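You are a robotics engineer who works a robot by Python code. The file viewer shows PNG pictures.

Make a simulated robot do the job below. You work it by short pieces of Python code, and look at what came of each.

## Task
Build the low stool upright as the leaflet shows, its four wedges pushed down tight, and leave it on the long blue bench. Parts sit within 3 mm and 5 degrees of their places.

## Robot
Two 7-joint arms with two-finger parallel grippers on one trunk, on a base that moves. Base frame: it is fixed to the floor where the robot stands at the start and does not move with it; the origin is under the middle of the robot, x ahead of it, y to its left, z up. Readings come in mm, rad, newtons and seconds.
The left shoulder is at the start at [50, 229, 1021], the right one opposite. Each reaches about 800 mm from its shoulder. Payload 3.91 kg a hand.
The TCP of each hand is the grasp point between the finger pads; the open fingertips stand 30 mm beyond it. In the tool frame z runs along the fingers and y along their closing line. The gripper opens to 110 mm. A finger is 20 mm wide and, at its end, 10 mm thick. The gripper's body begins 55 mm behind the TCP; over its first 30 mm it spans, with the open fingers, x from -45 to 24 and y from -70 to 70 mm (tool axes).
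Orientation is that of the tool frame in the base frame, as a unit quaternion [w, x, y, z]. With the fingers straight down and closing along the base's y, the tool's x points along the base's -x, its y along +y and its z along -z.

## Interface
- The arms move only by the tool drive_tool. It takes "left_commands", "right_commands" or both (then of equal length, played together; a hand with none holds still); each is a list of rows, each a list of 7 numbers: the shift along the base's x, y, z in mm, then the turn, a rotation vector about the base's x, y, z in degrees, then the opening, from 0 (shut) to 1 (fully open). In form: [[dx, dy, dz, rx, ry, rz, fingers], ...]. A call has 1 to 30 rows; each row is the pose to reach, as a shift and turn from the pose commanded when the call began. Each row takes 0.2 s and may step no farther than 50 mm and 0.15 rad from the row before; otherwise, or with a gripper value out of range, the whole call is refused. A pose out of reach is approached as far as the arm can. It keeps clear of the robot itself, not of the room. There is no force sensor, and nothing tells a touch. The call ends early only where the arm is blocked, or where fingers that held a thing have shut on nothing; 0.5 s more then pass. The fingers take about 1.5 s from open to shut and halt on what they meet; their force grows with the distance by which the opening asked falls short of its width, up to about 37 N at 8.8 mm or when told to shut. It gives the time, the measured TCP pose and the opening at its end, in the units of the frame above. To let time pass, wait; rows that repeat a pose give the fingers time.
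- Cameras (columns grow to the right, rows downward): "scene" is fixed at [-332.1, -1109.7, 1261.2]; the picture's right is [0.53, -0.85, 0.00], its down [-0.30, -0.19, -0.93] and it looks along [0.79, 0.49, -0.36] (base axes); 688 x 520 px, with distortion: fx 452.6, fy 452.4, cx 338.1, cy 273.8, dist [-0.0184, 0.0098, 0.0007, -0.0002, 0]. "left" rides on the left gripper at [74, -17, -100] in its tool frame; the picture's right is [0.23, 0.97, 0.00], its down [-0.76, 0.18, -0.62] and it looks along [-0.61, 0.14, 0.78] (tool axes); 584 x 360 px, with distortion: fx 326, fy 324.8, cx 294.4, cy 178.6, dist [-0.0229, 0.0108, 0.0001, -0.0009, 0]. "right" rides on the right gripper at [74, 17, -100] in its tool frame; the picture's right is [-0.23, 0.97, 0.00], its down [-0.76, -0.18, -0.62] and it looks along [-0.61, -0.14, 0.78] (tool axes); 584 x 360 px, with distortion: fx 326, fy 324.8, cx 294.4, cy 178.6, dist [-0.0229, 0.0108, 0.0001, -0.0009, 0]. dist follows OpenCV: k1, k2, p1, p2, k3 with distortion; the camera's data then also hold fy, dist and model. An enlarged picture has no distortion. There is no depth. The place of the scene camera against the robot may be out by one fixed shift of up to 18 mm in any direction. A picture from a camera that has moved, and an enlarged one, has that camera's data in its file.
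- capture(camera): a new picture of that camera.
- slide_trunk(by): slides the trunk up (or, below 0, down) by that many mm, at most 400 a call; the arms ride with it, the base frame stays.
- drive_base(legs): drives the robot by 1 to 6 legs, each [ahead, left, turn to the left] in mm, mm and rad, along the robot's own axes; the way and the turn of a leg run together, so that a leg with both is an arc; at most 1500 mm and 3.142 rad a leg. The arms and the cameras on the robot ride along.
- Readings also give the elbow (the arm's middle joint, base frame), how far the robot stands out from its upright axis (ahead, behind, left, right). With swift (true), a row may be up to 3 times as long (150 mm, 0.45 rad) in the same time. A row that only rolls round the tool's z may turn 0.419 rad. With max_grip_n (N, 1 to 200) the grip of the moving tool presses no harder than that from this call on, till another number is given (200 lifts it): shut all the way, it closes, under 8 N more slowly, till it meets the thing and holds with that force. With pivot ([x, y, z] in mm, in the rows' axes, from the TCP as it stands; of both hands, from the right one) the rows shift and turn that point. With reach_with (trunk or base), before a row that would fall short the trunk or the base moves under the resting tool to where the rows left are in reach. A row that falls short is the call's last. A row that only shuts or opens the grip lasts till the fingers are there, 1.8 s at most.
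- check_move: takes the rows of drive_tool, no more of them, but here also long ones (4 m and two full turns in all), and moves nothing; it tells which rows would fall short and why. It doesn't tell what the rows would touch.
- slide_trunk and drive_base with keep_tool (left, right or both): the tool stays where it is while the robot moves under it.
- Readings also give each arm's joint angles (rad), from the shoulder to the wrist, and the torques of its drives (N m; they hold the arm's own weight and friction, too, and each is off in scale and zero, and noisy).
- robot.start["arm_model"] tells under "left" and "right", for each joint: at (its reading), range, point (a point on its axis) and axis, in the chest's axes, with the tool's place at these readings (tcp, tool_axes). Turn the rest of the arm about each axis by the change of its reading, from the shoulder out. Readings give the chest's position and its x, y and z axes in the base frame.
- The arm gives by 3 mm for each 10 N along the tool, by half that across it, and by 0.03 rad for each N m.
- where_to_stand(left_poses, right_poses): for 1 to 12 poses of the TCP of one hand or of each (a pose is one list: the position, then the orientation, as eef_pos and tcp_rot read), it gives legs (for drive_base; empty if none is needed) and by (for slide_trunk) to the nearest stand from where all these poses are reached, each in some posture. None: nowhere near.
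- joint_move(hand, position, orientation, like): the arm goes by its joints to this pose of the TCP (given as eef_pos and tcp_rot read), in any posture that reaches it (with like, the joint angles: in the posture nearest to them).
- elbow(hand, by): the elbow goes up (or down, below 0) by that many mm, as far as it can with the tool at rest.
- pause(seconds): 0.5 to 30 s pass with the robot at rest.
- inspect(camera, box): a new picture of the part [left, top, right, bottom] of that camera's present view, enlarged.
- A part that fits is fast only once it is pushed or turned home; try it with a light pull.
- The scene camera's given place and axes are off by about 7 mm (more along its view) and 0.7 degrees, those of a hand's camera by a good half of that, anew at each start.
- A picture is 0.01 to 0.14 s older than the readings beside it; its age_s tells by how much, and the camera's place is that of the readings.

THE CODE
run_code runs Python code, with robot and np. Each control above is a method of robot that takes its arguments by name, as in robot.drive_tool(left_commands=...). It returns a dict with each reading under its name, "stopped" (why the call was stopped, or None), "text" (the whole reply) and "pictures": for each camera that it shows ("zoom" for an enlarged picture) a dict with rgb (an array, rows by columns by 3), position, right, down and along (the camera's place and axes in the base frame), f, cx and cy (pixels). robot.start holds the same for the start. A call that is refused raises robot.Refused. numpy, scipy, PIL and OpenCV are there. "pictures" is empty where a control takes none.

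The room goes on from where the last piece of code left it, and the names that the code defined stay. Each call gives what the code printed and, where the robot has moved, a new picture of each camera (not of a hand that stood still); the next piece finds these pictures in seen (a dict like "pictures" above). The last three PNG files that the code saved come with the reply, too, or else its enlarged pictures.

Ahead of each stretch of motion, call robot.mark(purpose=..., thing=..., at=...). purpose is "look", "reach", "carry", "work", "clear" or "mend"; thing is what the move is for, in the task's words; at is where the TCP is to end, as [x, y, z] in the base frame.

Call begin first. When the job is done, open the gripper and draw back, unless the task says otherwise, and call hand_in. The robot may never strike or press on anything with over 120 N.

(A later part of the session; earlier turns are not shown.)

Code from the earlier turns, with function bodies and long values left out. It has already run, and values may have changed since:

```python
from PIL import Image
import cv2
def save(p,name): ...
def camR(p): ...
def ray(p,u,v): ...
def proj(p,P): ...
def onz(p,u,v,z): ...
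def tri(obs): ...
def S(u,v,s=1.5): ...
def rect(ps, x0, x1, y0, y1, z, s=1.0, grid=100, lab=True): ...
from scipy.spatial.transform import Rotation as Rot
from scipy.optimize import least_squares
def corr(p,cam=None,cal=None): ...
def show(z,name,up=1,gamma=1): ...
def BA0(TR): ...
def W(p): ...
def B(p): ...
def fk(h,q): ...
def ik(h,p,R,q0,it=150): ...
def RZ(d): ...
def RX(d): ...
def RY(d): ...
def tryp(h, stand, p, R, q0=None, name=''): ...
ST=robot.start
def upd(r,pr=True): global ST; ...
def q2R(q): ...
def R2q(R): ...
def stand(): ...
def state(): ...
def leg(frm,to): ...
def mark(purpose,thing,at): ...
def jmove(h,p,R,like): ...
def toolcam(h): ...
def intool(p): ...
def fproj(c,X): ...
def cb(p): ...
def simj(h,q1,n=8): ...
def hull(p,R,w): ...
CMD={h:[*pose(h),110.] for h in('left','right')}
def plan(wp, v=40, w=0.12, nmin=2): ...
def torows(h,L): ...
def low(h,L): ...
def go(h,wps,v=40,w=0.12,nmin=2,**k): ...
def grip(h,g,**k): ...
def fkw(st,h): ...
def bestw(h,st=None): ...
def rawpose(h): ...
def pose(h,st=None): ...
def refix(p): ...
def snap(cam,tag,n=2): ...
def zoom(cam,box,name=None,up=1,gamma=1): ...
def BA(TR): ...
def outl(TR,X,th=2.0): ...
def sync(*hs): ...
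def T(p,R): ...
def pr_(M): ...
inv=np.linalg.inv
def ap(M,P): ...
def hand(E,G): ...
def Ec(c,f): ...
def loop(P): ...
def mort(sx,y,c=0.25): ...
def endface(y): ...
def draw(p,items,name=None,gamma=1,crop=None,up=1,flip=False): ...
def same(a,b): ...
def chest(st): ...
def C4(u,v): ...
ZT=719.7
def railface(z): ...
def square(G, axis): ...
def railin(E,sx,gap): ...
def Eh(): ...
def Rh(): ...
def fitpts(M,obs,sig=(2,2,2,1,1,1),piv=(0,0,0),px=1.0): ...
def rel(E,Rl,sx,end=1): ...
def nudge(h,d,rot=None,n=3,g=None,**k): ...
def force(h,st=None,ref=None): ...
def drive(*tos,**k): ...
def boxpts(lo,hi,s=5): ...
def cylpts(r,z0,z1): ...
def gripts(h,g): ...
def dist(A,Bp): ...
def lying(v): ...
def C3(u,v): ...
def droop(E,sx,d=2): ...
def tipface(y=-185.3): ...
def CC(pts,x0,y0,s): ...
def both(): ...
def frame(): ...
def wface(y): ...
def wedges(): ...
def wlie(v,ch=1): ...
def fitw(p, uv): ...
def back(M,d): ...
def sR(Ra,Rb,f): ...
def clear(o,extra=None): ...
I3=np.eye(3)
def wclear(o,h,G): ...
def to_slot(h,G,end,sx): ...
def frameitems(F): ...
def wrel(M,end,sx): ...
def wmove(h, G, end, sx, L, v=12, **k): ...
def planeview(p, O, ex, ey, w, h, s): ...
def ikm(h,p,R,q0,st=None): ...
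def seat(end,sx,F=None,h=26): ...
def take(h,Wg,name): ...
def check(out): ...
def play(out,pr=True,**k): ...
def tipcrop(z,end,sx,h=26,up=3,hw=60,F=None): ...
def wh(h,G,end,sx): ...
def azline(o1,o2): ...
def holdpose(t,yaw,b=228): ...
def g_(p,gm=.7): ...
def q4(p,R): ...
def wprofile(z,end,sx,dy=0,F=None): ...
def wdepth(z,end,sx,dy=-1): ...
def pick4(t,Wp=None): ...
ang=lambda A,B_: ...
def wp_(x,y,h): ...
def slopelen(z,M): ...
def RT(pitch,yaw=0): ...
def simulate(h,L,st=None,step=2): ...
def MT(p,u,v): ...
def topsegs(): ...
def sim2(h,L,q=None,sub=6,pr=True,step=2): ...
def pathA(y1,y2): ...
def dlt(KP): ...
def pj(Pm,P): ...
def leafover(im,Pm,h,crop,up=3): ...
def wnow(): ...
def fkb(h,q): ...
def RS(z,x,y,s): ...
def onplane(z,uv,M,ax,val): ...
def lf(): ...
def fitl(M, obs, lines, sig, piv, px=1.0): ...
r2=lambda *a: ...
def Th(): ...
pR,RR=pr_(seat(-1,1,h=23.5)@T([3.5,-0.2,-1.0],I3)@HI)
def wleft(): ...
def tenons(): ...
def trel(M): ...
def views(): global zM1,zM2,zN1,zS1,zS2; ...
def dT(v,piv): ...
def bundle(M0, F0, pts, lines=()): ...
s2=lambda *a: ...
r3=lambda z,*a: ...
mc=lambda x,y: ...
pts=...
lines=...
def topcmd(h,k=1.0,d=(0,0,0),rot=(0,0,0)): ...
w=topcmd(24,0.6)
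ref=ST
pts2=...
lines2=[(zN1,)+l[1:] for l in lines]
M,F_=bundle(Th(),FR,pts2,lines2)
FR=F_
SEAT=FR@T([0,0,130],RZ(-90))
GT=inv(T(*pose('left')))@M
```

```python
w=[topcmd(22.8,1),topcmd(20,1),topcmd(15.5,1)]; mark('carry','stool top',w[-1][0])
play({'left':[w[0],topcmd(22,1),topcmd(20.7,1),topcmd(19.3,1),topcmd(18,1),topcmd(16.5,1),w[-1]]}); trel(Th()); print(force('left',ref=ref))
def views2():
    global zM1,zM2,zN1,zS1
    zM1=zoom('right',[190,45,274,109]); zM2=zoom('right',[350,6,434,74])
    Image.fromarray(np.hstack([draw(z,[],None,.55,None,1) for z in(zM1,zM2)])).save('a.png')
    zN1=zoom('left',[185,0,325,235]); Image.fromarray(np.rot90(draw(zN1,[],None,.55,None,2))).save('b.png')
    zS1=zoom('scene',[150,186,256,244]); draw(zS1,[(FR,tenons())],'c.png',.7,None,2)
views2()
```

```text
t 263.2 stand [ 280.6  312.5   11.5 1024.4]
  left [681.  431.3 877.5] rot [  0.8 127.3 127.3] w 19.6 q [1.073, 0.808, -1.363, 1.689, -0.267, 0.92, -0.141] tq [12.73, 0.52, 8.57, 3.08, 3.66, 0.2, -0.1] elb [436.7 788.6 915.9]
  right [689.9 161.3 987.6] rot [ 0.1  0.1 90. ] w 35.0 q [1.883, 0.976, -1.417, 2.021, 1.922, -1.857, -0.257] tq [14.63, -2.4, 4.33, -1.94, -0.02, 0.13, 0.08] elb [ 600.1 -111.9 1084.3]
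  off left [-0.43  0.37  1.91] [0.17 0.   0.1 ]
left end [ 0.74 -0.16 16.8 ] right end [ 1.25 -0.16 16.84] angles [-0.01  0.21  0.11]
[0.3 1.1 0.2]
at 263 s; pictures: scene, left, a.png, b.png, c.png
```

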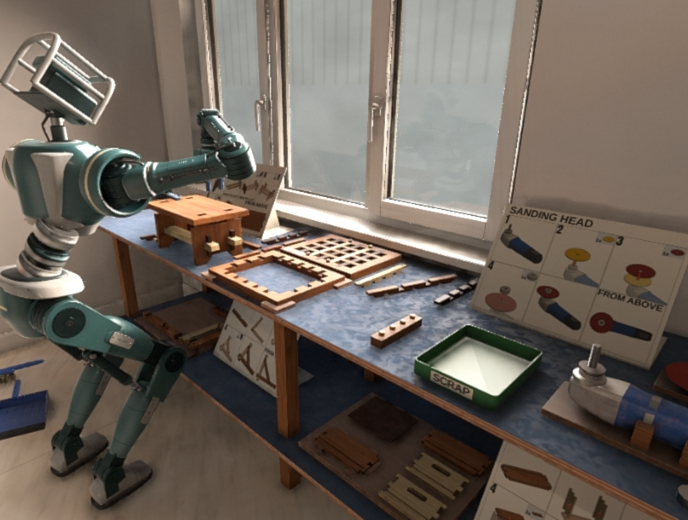

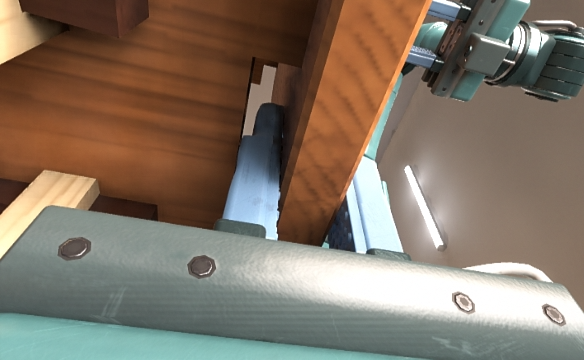

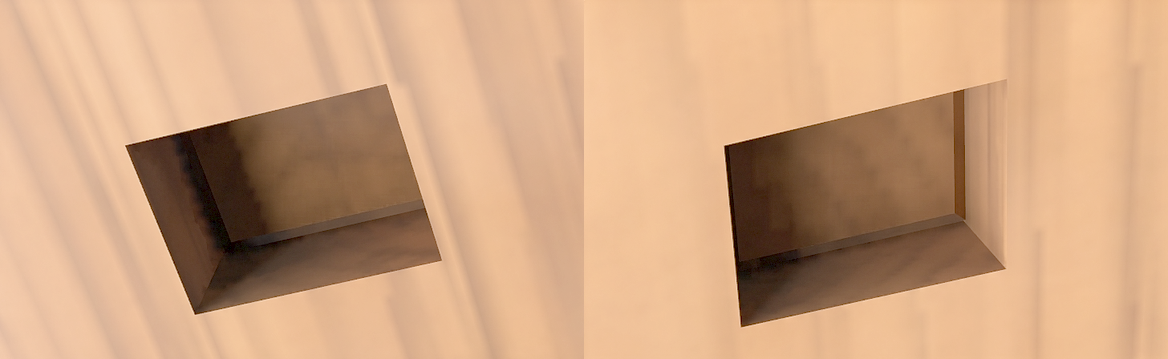

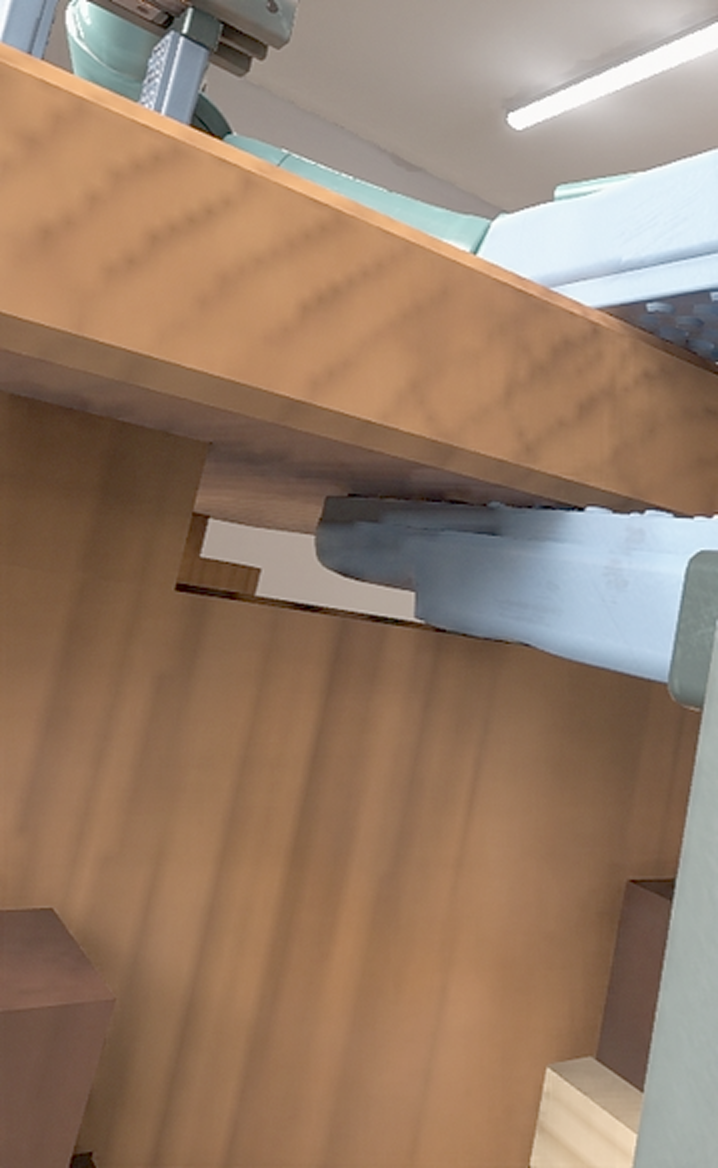

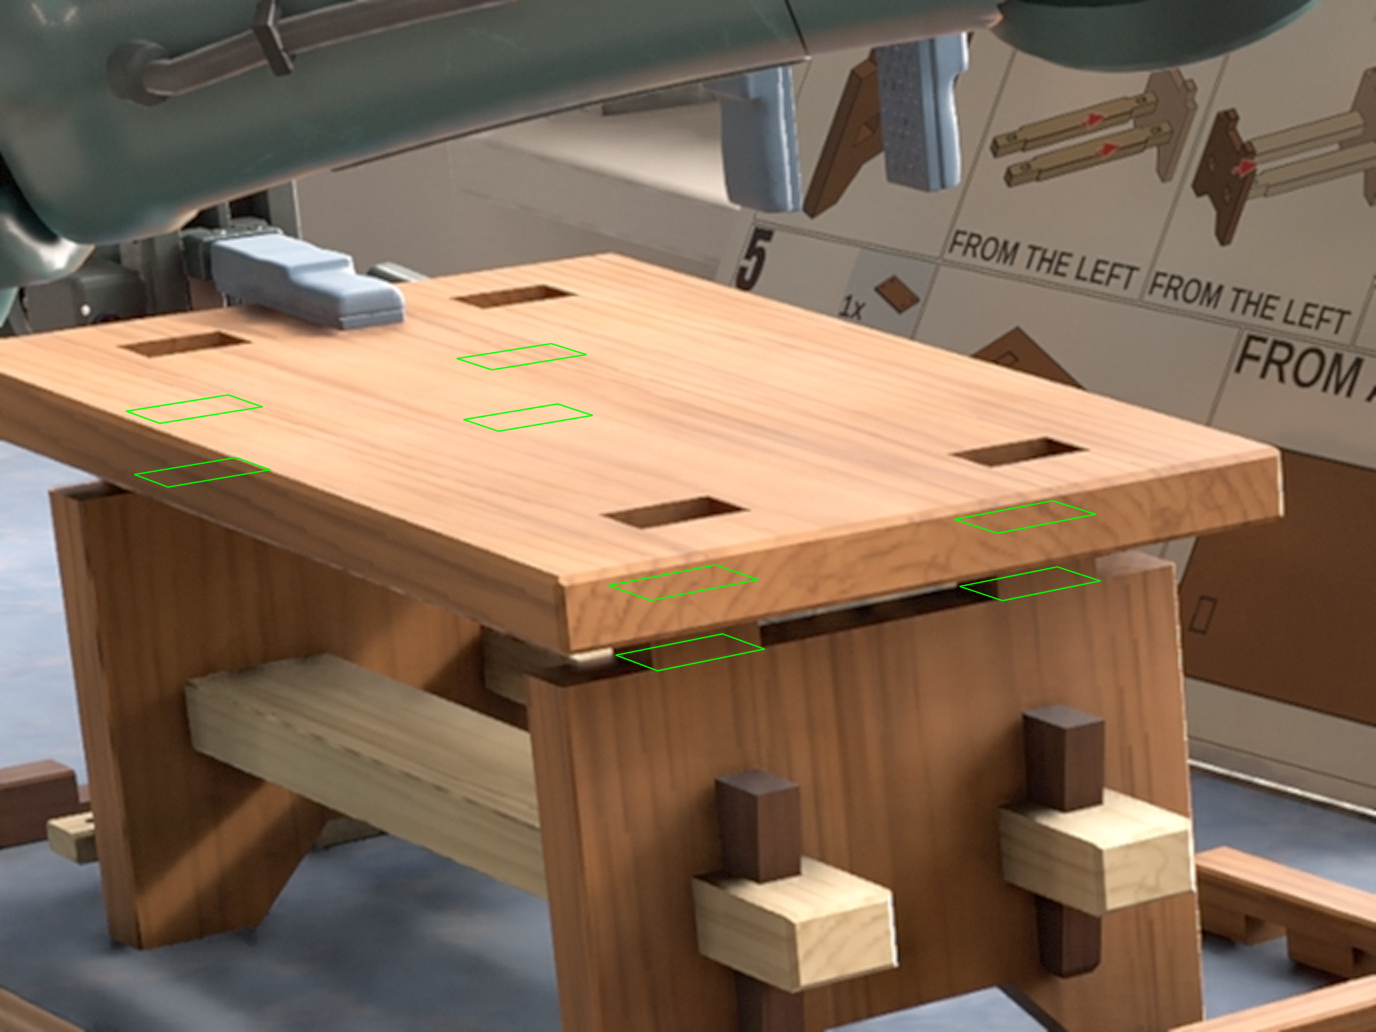

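```python
w=[topcmd(12.2,.6,d=(.3,0,0),rot=(0.15,0,0)),topcmd(6.3,.6,d=(.3,0,0),rot=(2.0,0,0))]; mark('carry','stool top',w[-1][0])
go('left',w,v=2.5,w=.012); trel(Th()); print(force('left',ref=ref)); views2()
```

```text
t 265.1 stand [ 280.7  312.5   11.5 1026. ]
  left [680.6 430.6 872. ] rot [  0.6 125.1 129. ] w 19.5 q [1.086, 0.808, -1.382, 1.689, -0.291, 0.913, -0.134] tq [10.99, -0.22, 7.26, 2.67, 2.56, 0.37, 0.07] elb [436.8 791.1 920.1]
  right [689.9 161.8 987.4] rot [ 0.1 -0.  90.1] w 35.0 q [1.881, 0.976, -1.417, 2.023, 1.92, -1.854, -0.257] tq [14.08, -2.18, 4.16, -1.87, 0.03, 0.03, 0.03] elb [ 598.3 -110.8 1084.7]
  off left [-0.15 -0.23  1.01] [-0.13 -0.06  0.06]
left end [ 0.42 -0.58 10.76] right end [ 0.42 -0.45  2.75] angles [ 1.76 -0.06 -0.  ]
[ 1.  -0.4 -3.3]
at 265 s; pictures: scene, left, a.png, b.png, c.png
```

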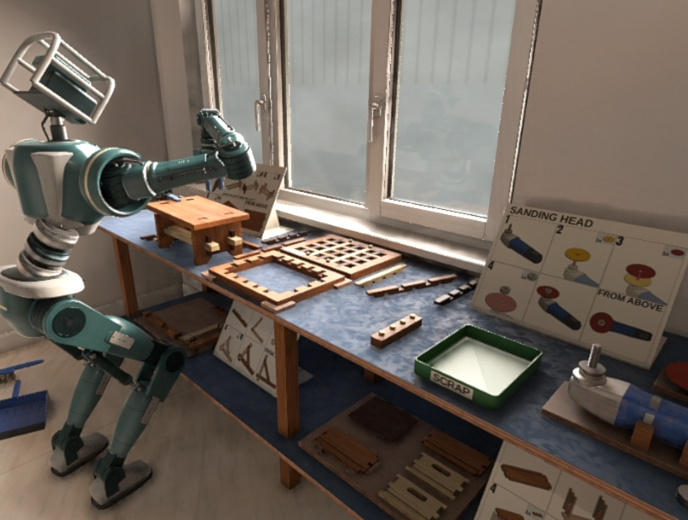

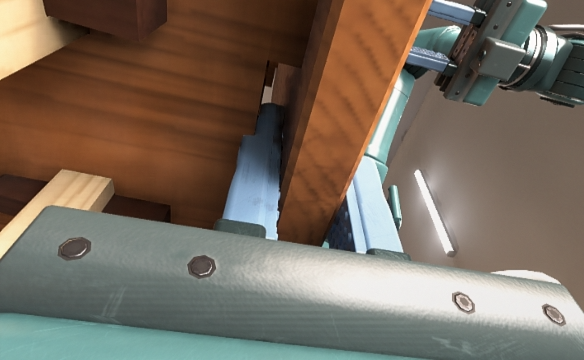

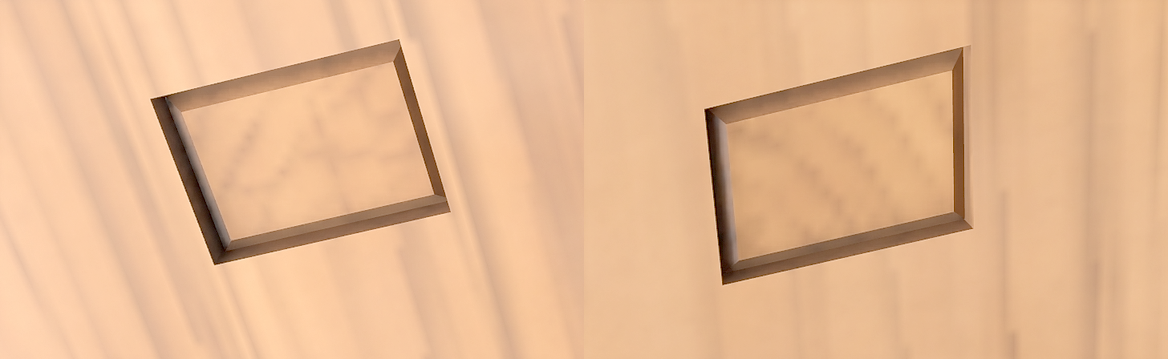

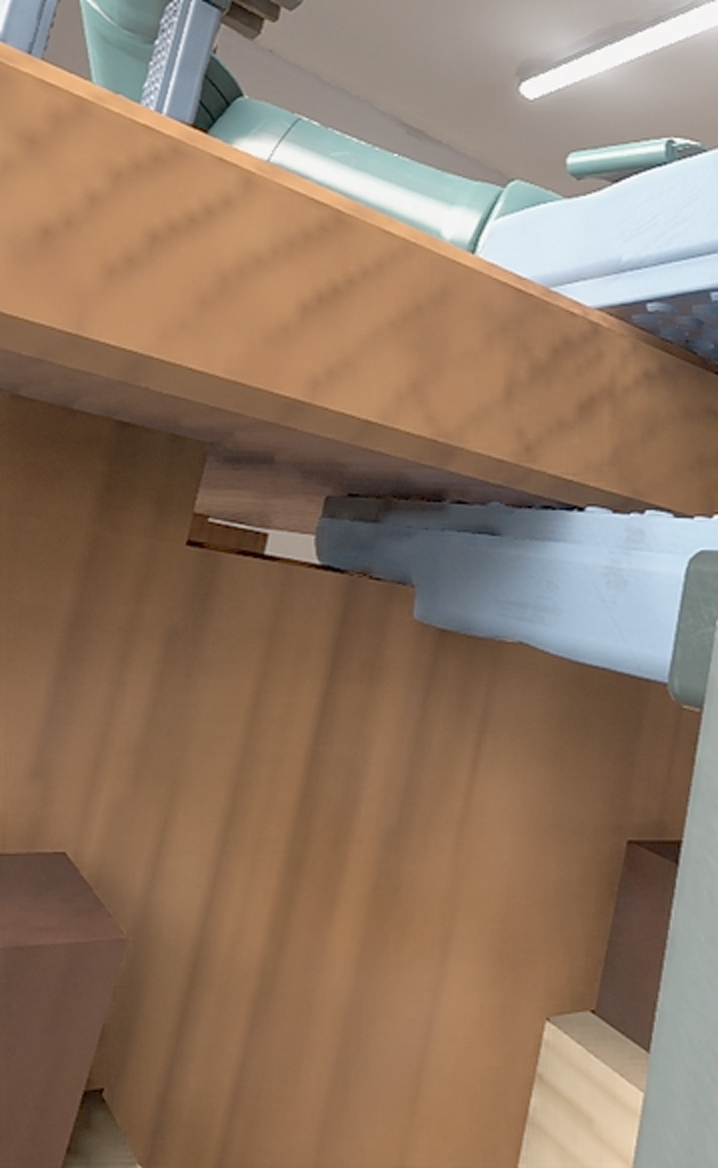

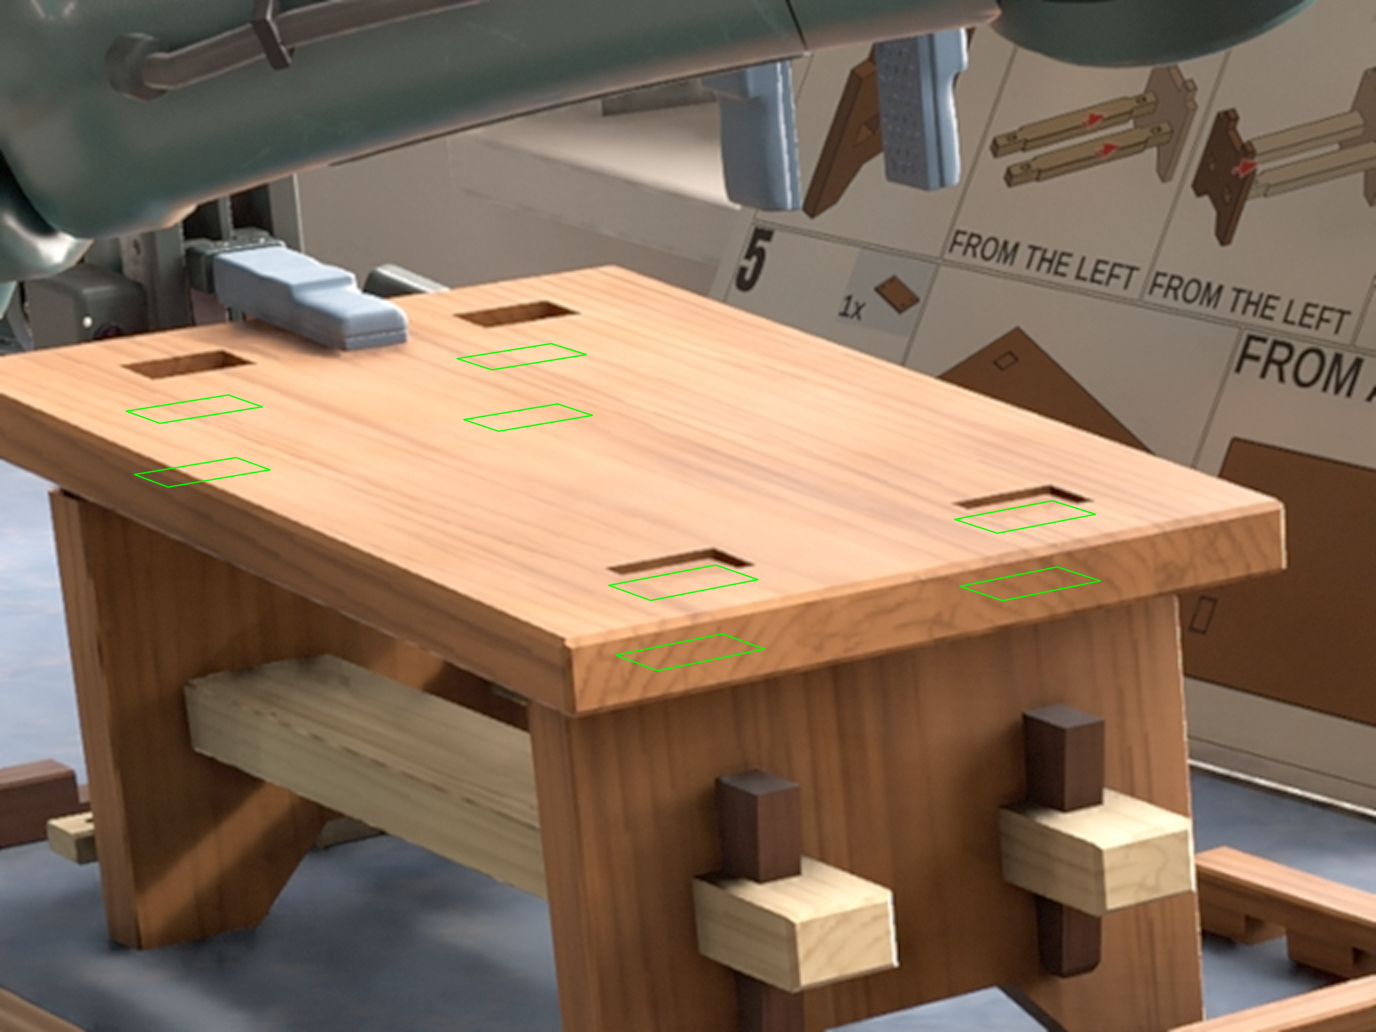

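```python
p,R,_=CMD['left']
mark('carry','stool top',p+[0,33,4])
play({'left':[(p+[0,.5,1.8],R,19.5),(p+[0,1,3.4],R,25)]},pr=False)
print(ST['left_grip_width'],pose('left')[0]-p); trel(Th()); views2()
```

```text
off left [-1.18 -1.49  0.75] [ 0.05 -0.04  0.06]
25.6 [-1.2 -0.5  4.2]
left end [-0.61 -0.8  13.85] right end [-0.62 -0.64  5.03] angles [ 1.95 -0.04 -0.  ]
at 266 s; pictures: scene, left, a.png, b.png, c.png
```

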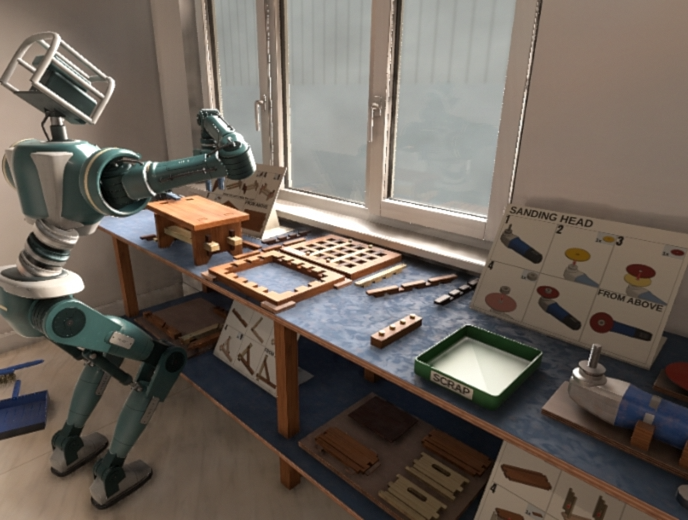

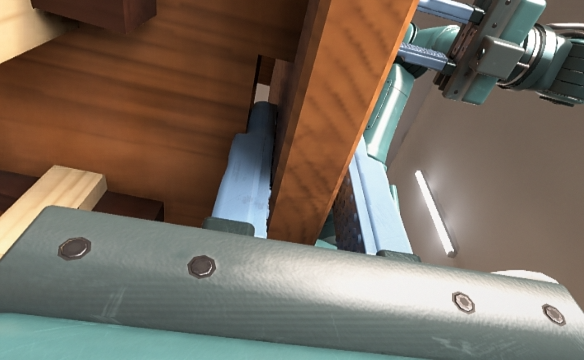

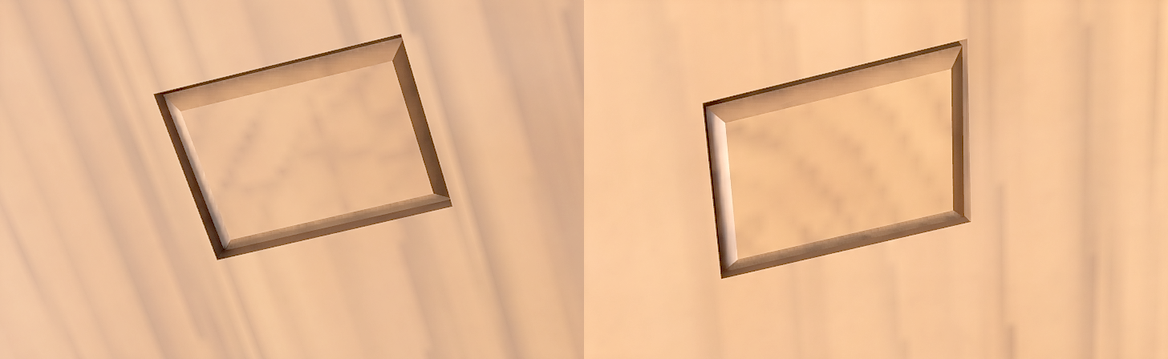

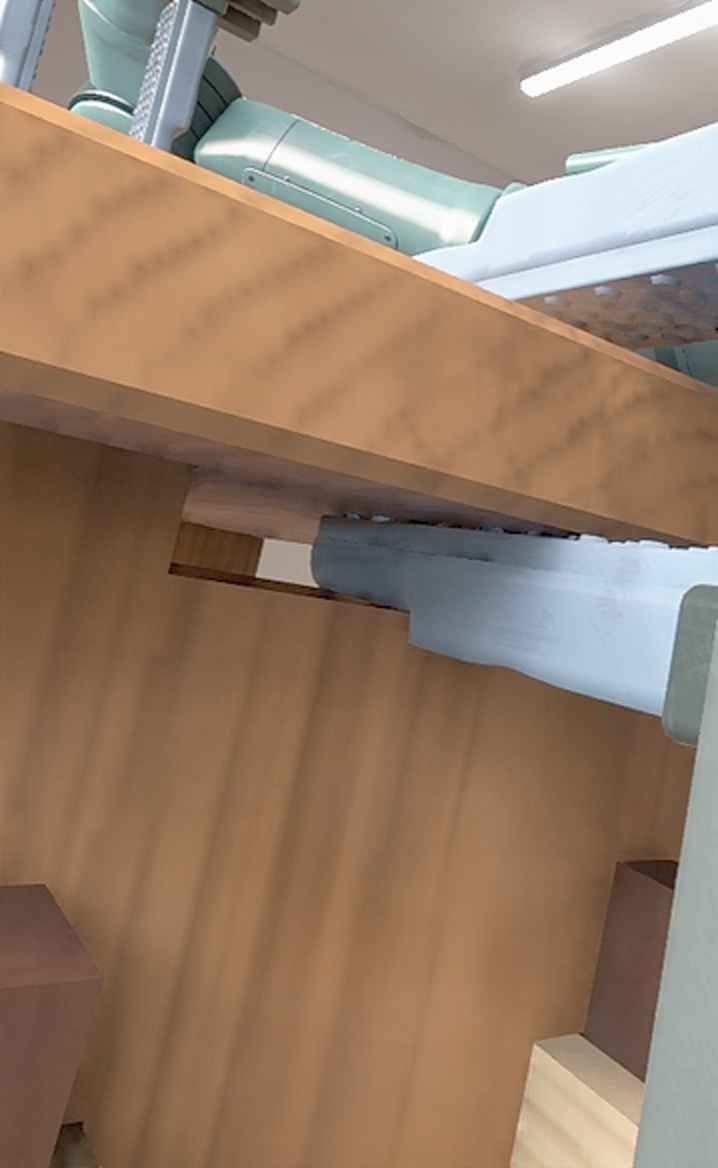

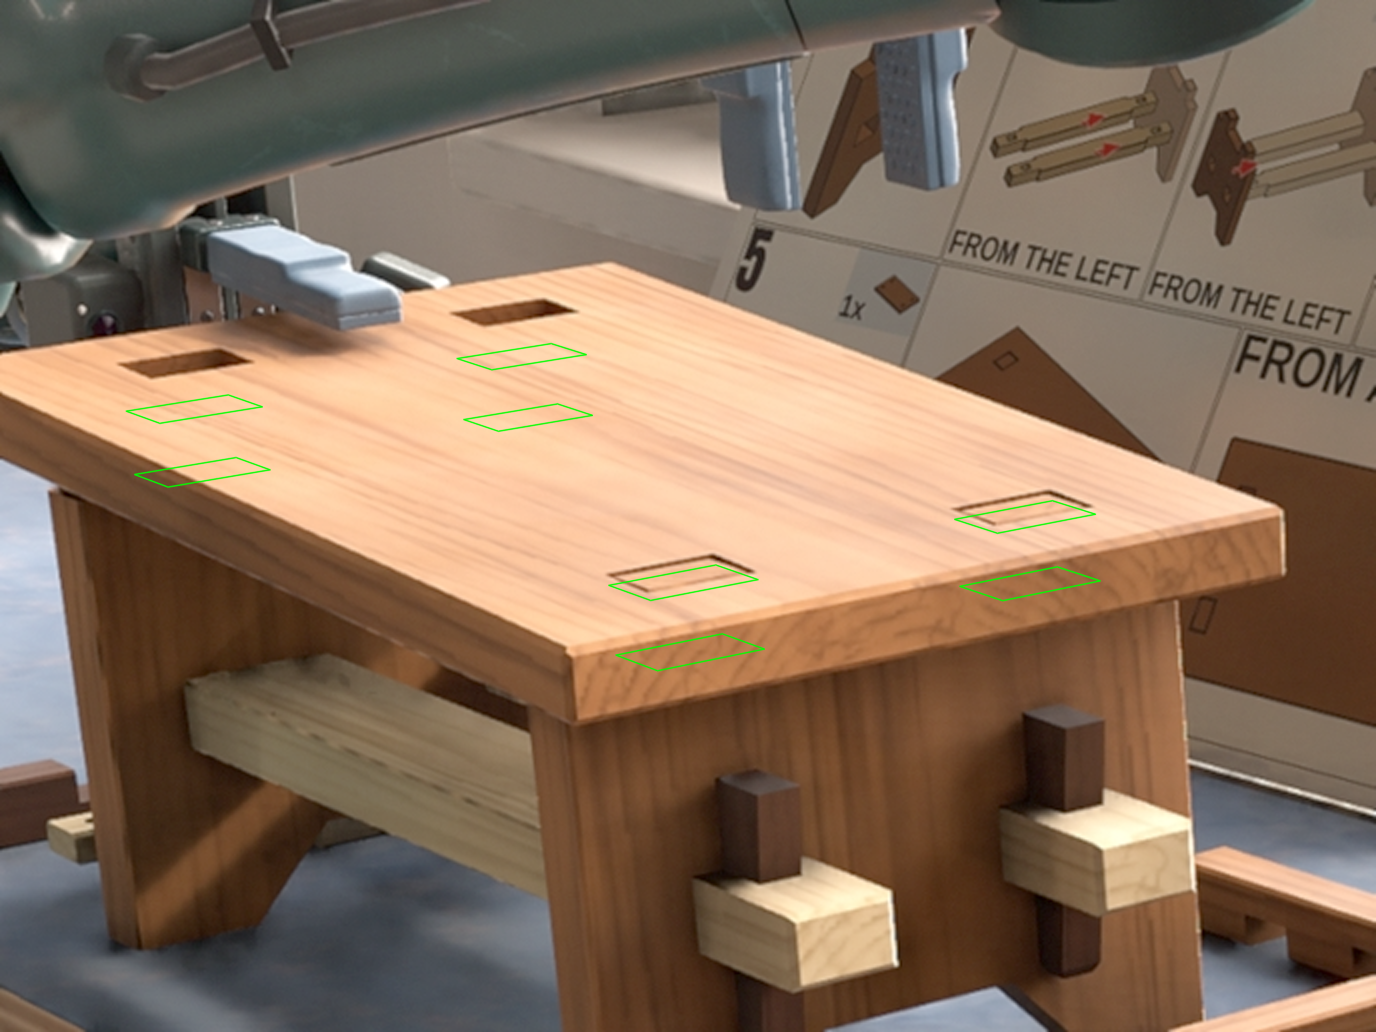

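```python
p,R,_=CMD['left']; R2=RX(-1.7)@R
mark('carry','stool top',p+[0,35,-14.5])
go('left',[(p+[.5,33,1.3],R,25),(p+[.5,35,-1],R,25),(p+[.5,35,-14.5],R2,25)],v=5,w=.02); trel(Th())
views2(); wnow();
```

```text
t 269.6 stand [ 280.6  312.5   11.5 1025.9]
  left [681.1 467.6 858.4] rot [  0.5 126.7 127.5] w 24.6 q [1.002, 0.848, -1.3, 1.621, -0.297, 1.037, -0.166] tq [9.86, 2.1, 5.13, 1.95, 0.99, 0.07, -0.03] elb [418.6 795.  908.6]
  right [689.8 161.7 986.2] rot [ 0.1  0.  90.1] w 35.0 q [1.881, 0.976, -1.417, 2.023, 1.92, -1.855, -0.257] tq [14.33, -2.13, 4.39, -1.73, 0.02, 0.13, 0.04] elb [ 598.3 -110.8 1084.7]
  off left [-0.2   0.77 -1.42] [ 0.12 -0.09  0.14]
left end [ 0.89 36.15 -2.4 ] right end [ 1.27 36.15 -3.86] angles [ 0.32 -0.09  0.08]
t 269.6 24.3 24.1 69.2 2.35 -26.0 | 24.55 24.4 69.15 2.35 -26.05
at 270 s; pictures: scene, left, a.png, b.png, c.png
```

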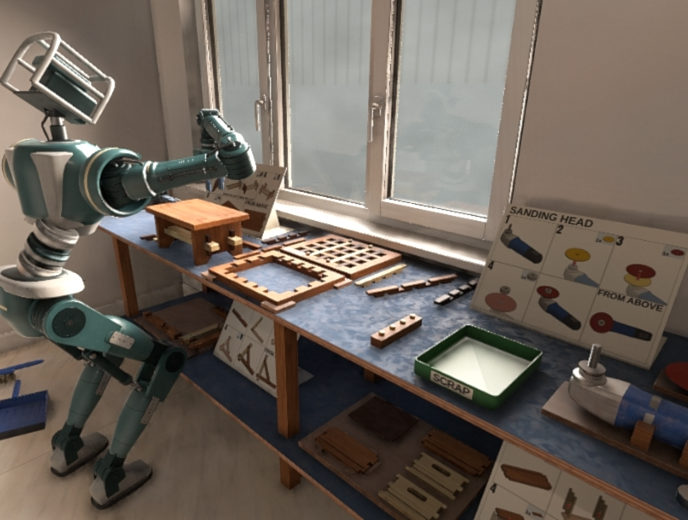

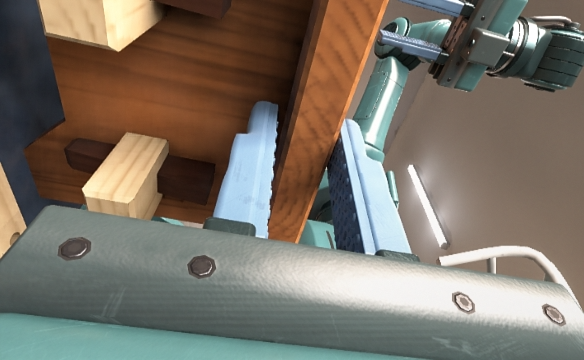

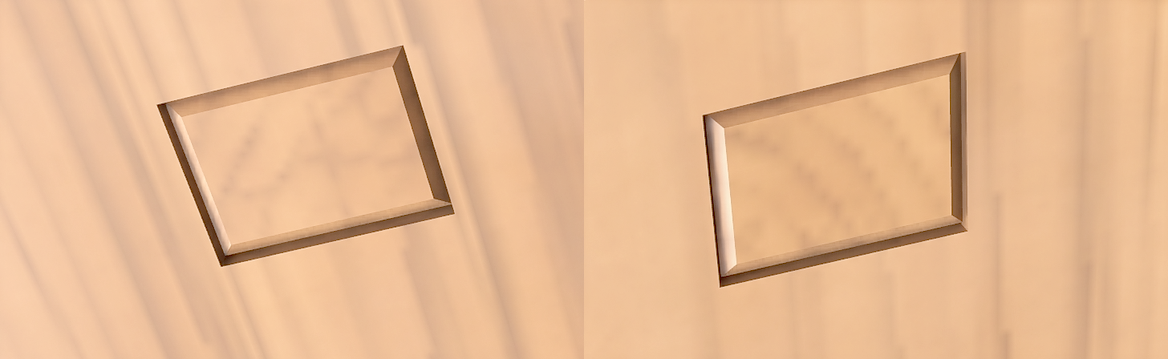

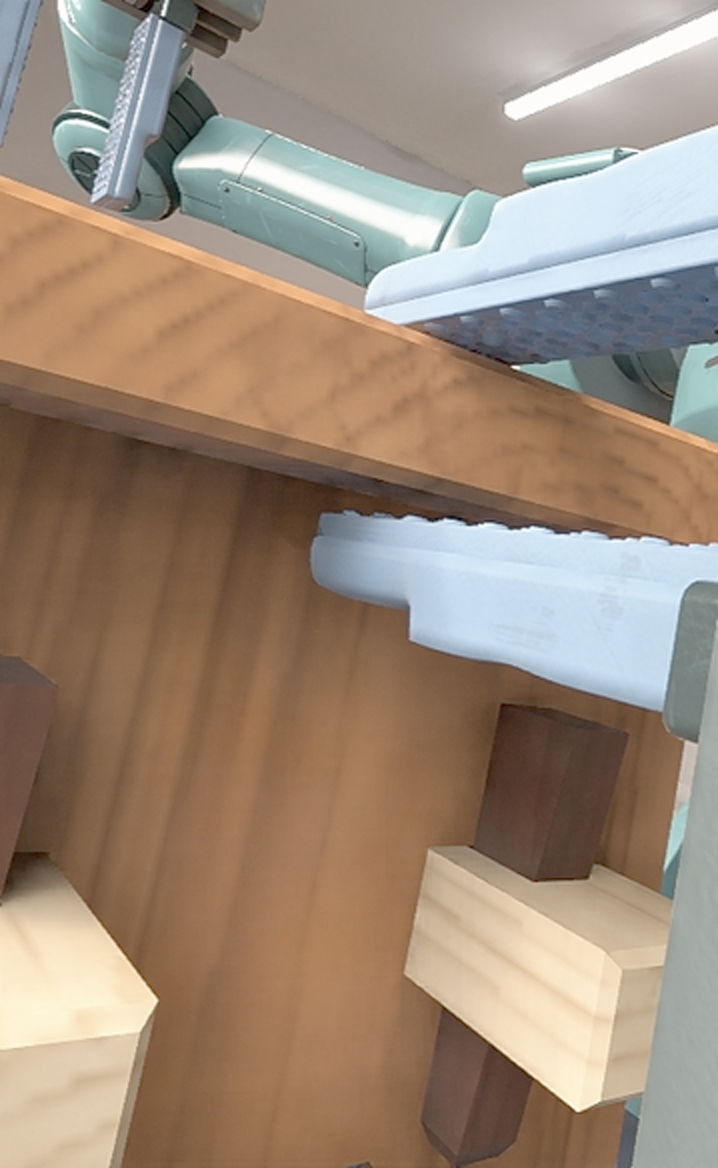

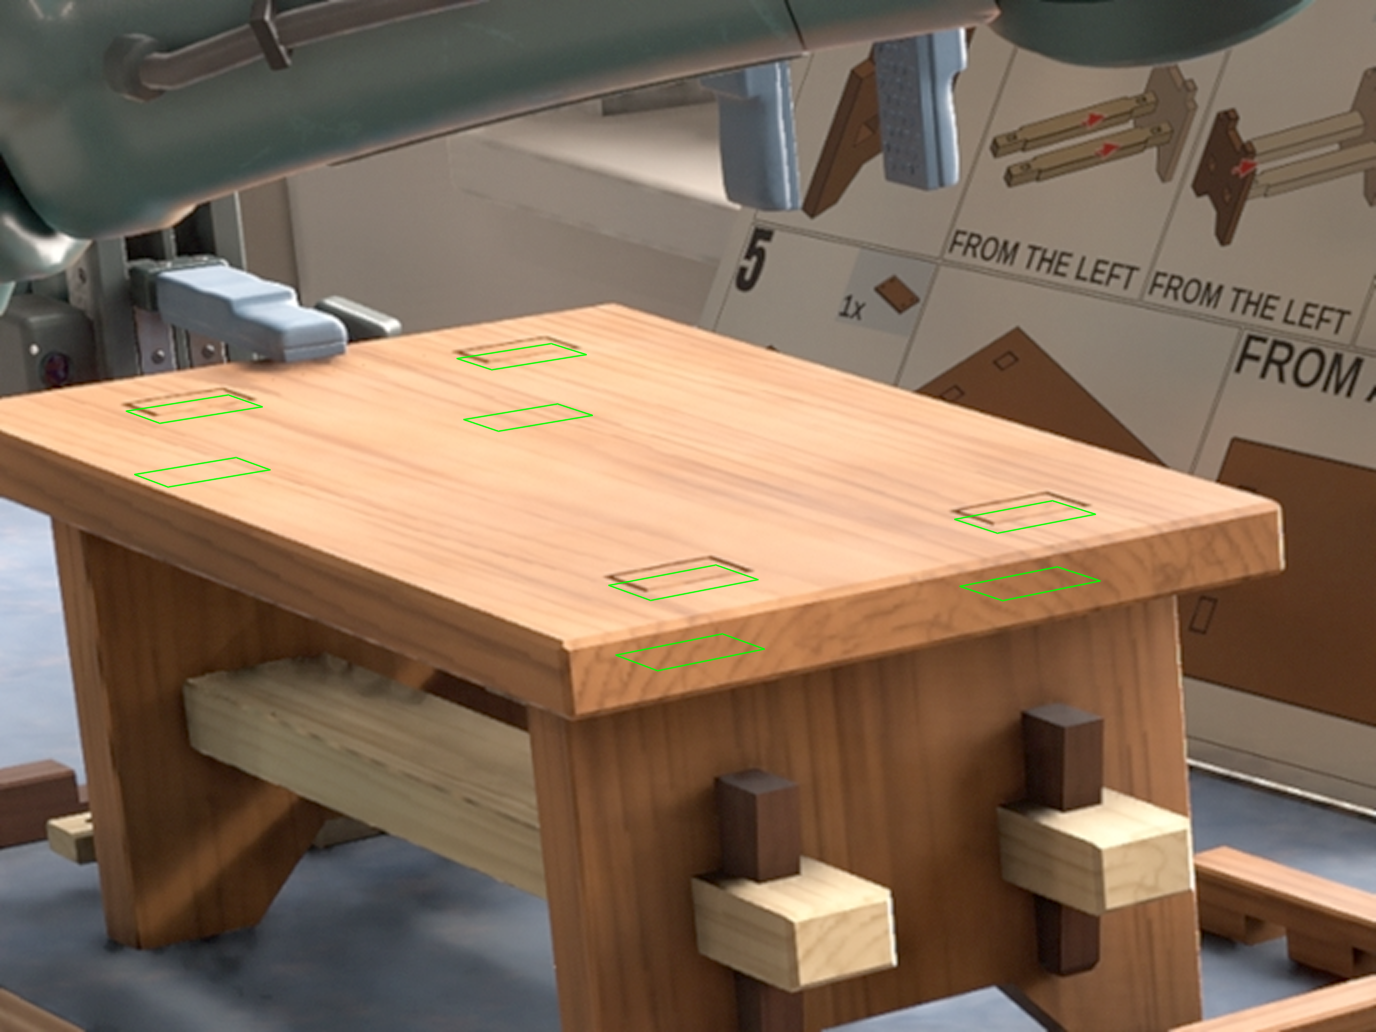

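```python
p,R,_=CMD['left']; c=np.array([FR[0,3],FR[1,3],ZT+180.3])
o=plan({'left':[(p+[0,35,1],R,40),(p+[0,130,25],R,60)],'right':[([684,250,950],RR,16),(c+[0,0,6],RR,14)]},v=30)
ok=check(o); clear(o)
if ok:
    mark('reach','stool top',c); play(o,pr=False); ref=ST
    mark('work','stool top',c); go('right',[(c+[0,0,-10],RR,14)],v=5,pr=False); print(force('right',ref=ref),pose('right')[0])
```

```text
every row is in reach
left 8 rows; lowest finger, body above bench [107.   70.3]
right 8 rows; lowest finger, body above bench [156.3 241.3]
left to things [ 12.  18.  31.  40.  47.  70.  95. 109.]
right to things [81. 77. 83. 91. 98. 98. 87. 81.]
hand to hand [261. 240. 221. 213. 218. 232. 244. 252.]
  off left [-1.46  3.37 -0.39] [0.22 0.02 0.35]
  off right [-0.65  0.72  0.62] [-0.02  0.1  -0.01]
  off right [ 1.53  0.78 10.04] [0.16 0.01 0.02]
[  2.2   2.4 -21.4] [683.2 287.3 900. ]
at 273 s; pictures: scene, right, left
```

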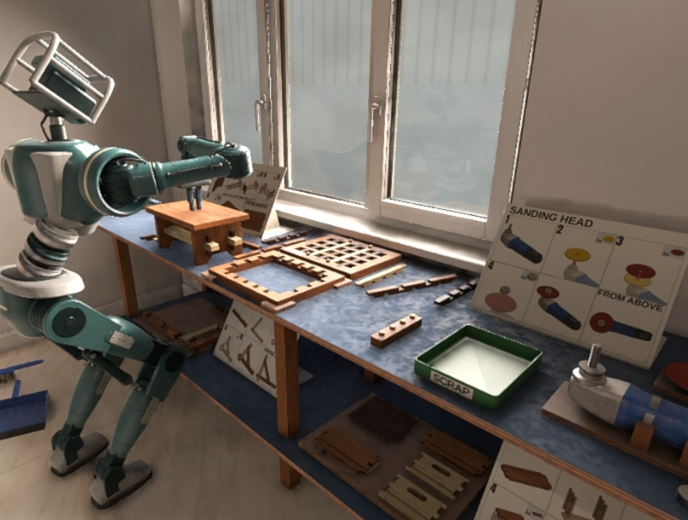

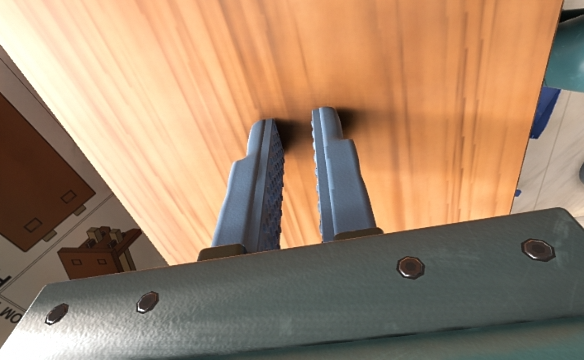

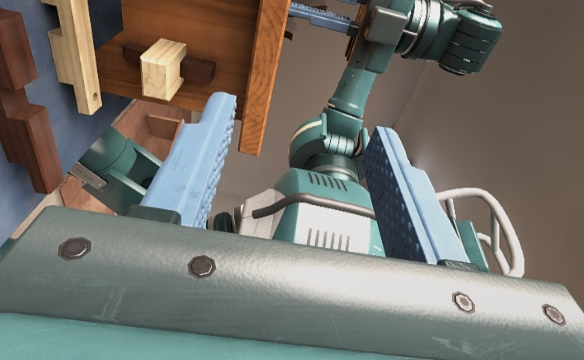

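```python
o=plan({'right':[(c+[0,-3,30],RR,22),([690,150,1000],RX(10)@RR,60)]},v=30)
if check(o):
    mark('clear','stool top',[690,150,1000]); play(o)
wnow()
z3=zoom('left',[110,20,235,115]); print('w3',*wdepth(z3,1,-1,0))
zE=zoom('scene',[125,180,275,285],'a.png',2,.8)
sE=snap('scene','sE',2); s0=np.asarray(robot.start['pictures']['scene']['rgb'])
A_=cv2.resize(s0,(sE['rgb'].shape[1],sE['rgb'].shape[0]),interpolation=cv2.INTER_CUBIC)
Image.fromarray(np.vstack([A_[300:1040],np.asarray(sE['rgb'])[300:1040]]).astype(np.uint8)).save('b.png')
zl=zoom('left',[0,0,320,200]); Image.fromarray(np.rot90(draw(zl,[],None,.6,None,2))).save('c.png')
```

```text
every row is in reach
right 8 rows; lowest finger, body above bench [153.3 238.3]
t 275.7 stand [ 280.6  312.5   11.5 1024.3]
  left [680.1 600.1 884.9] rot [  -0.2 -126.7 -127.7] w 60.9 q [1.035, 1.007, -1.223, 1.41, -0.239, 1.403, -0.154] tq [9.71, 4.81, 5.15, 1.49, 1.08, 0.06, -0.01] elb [385.7 819.9 937.7]
  right [692.1 150.6 997.9] rot [ 7.6 -7.8 89.8] w 59.9 q [1.82, 1.089, -1.309, 2.025, 1.963, -1.782, -0.335] tq [12.9, -2.48, 4.3, -1.94, -0.02, 0.41, 0.03] elb [ 578.6 -137.2 1070.7]
  off right [ 2.07  0.59 -2.1 ] [-0.18 -0.1  -0.1 ]
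t 275.7 24.3 24.15 69.15 2.4 -26.0 | 24.55 24.4 69.15 2.4 -26.05
w3 26.7 24.9 70.8 2.35 -26.3
at 276 s; pictures: scene, right, a.png, b.png, c.png
```

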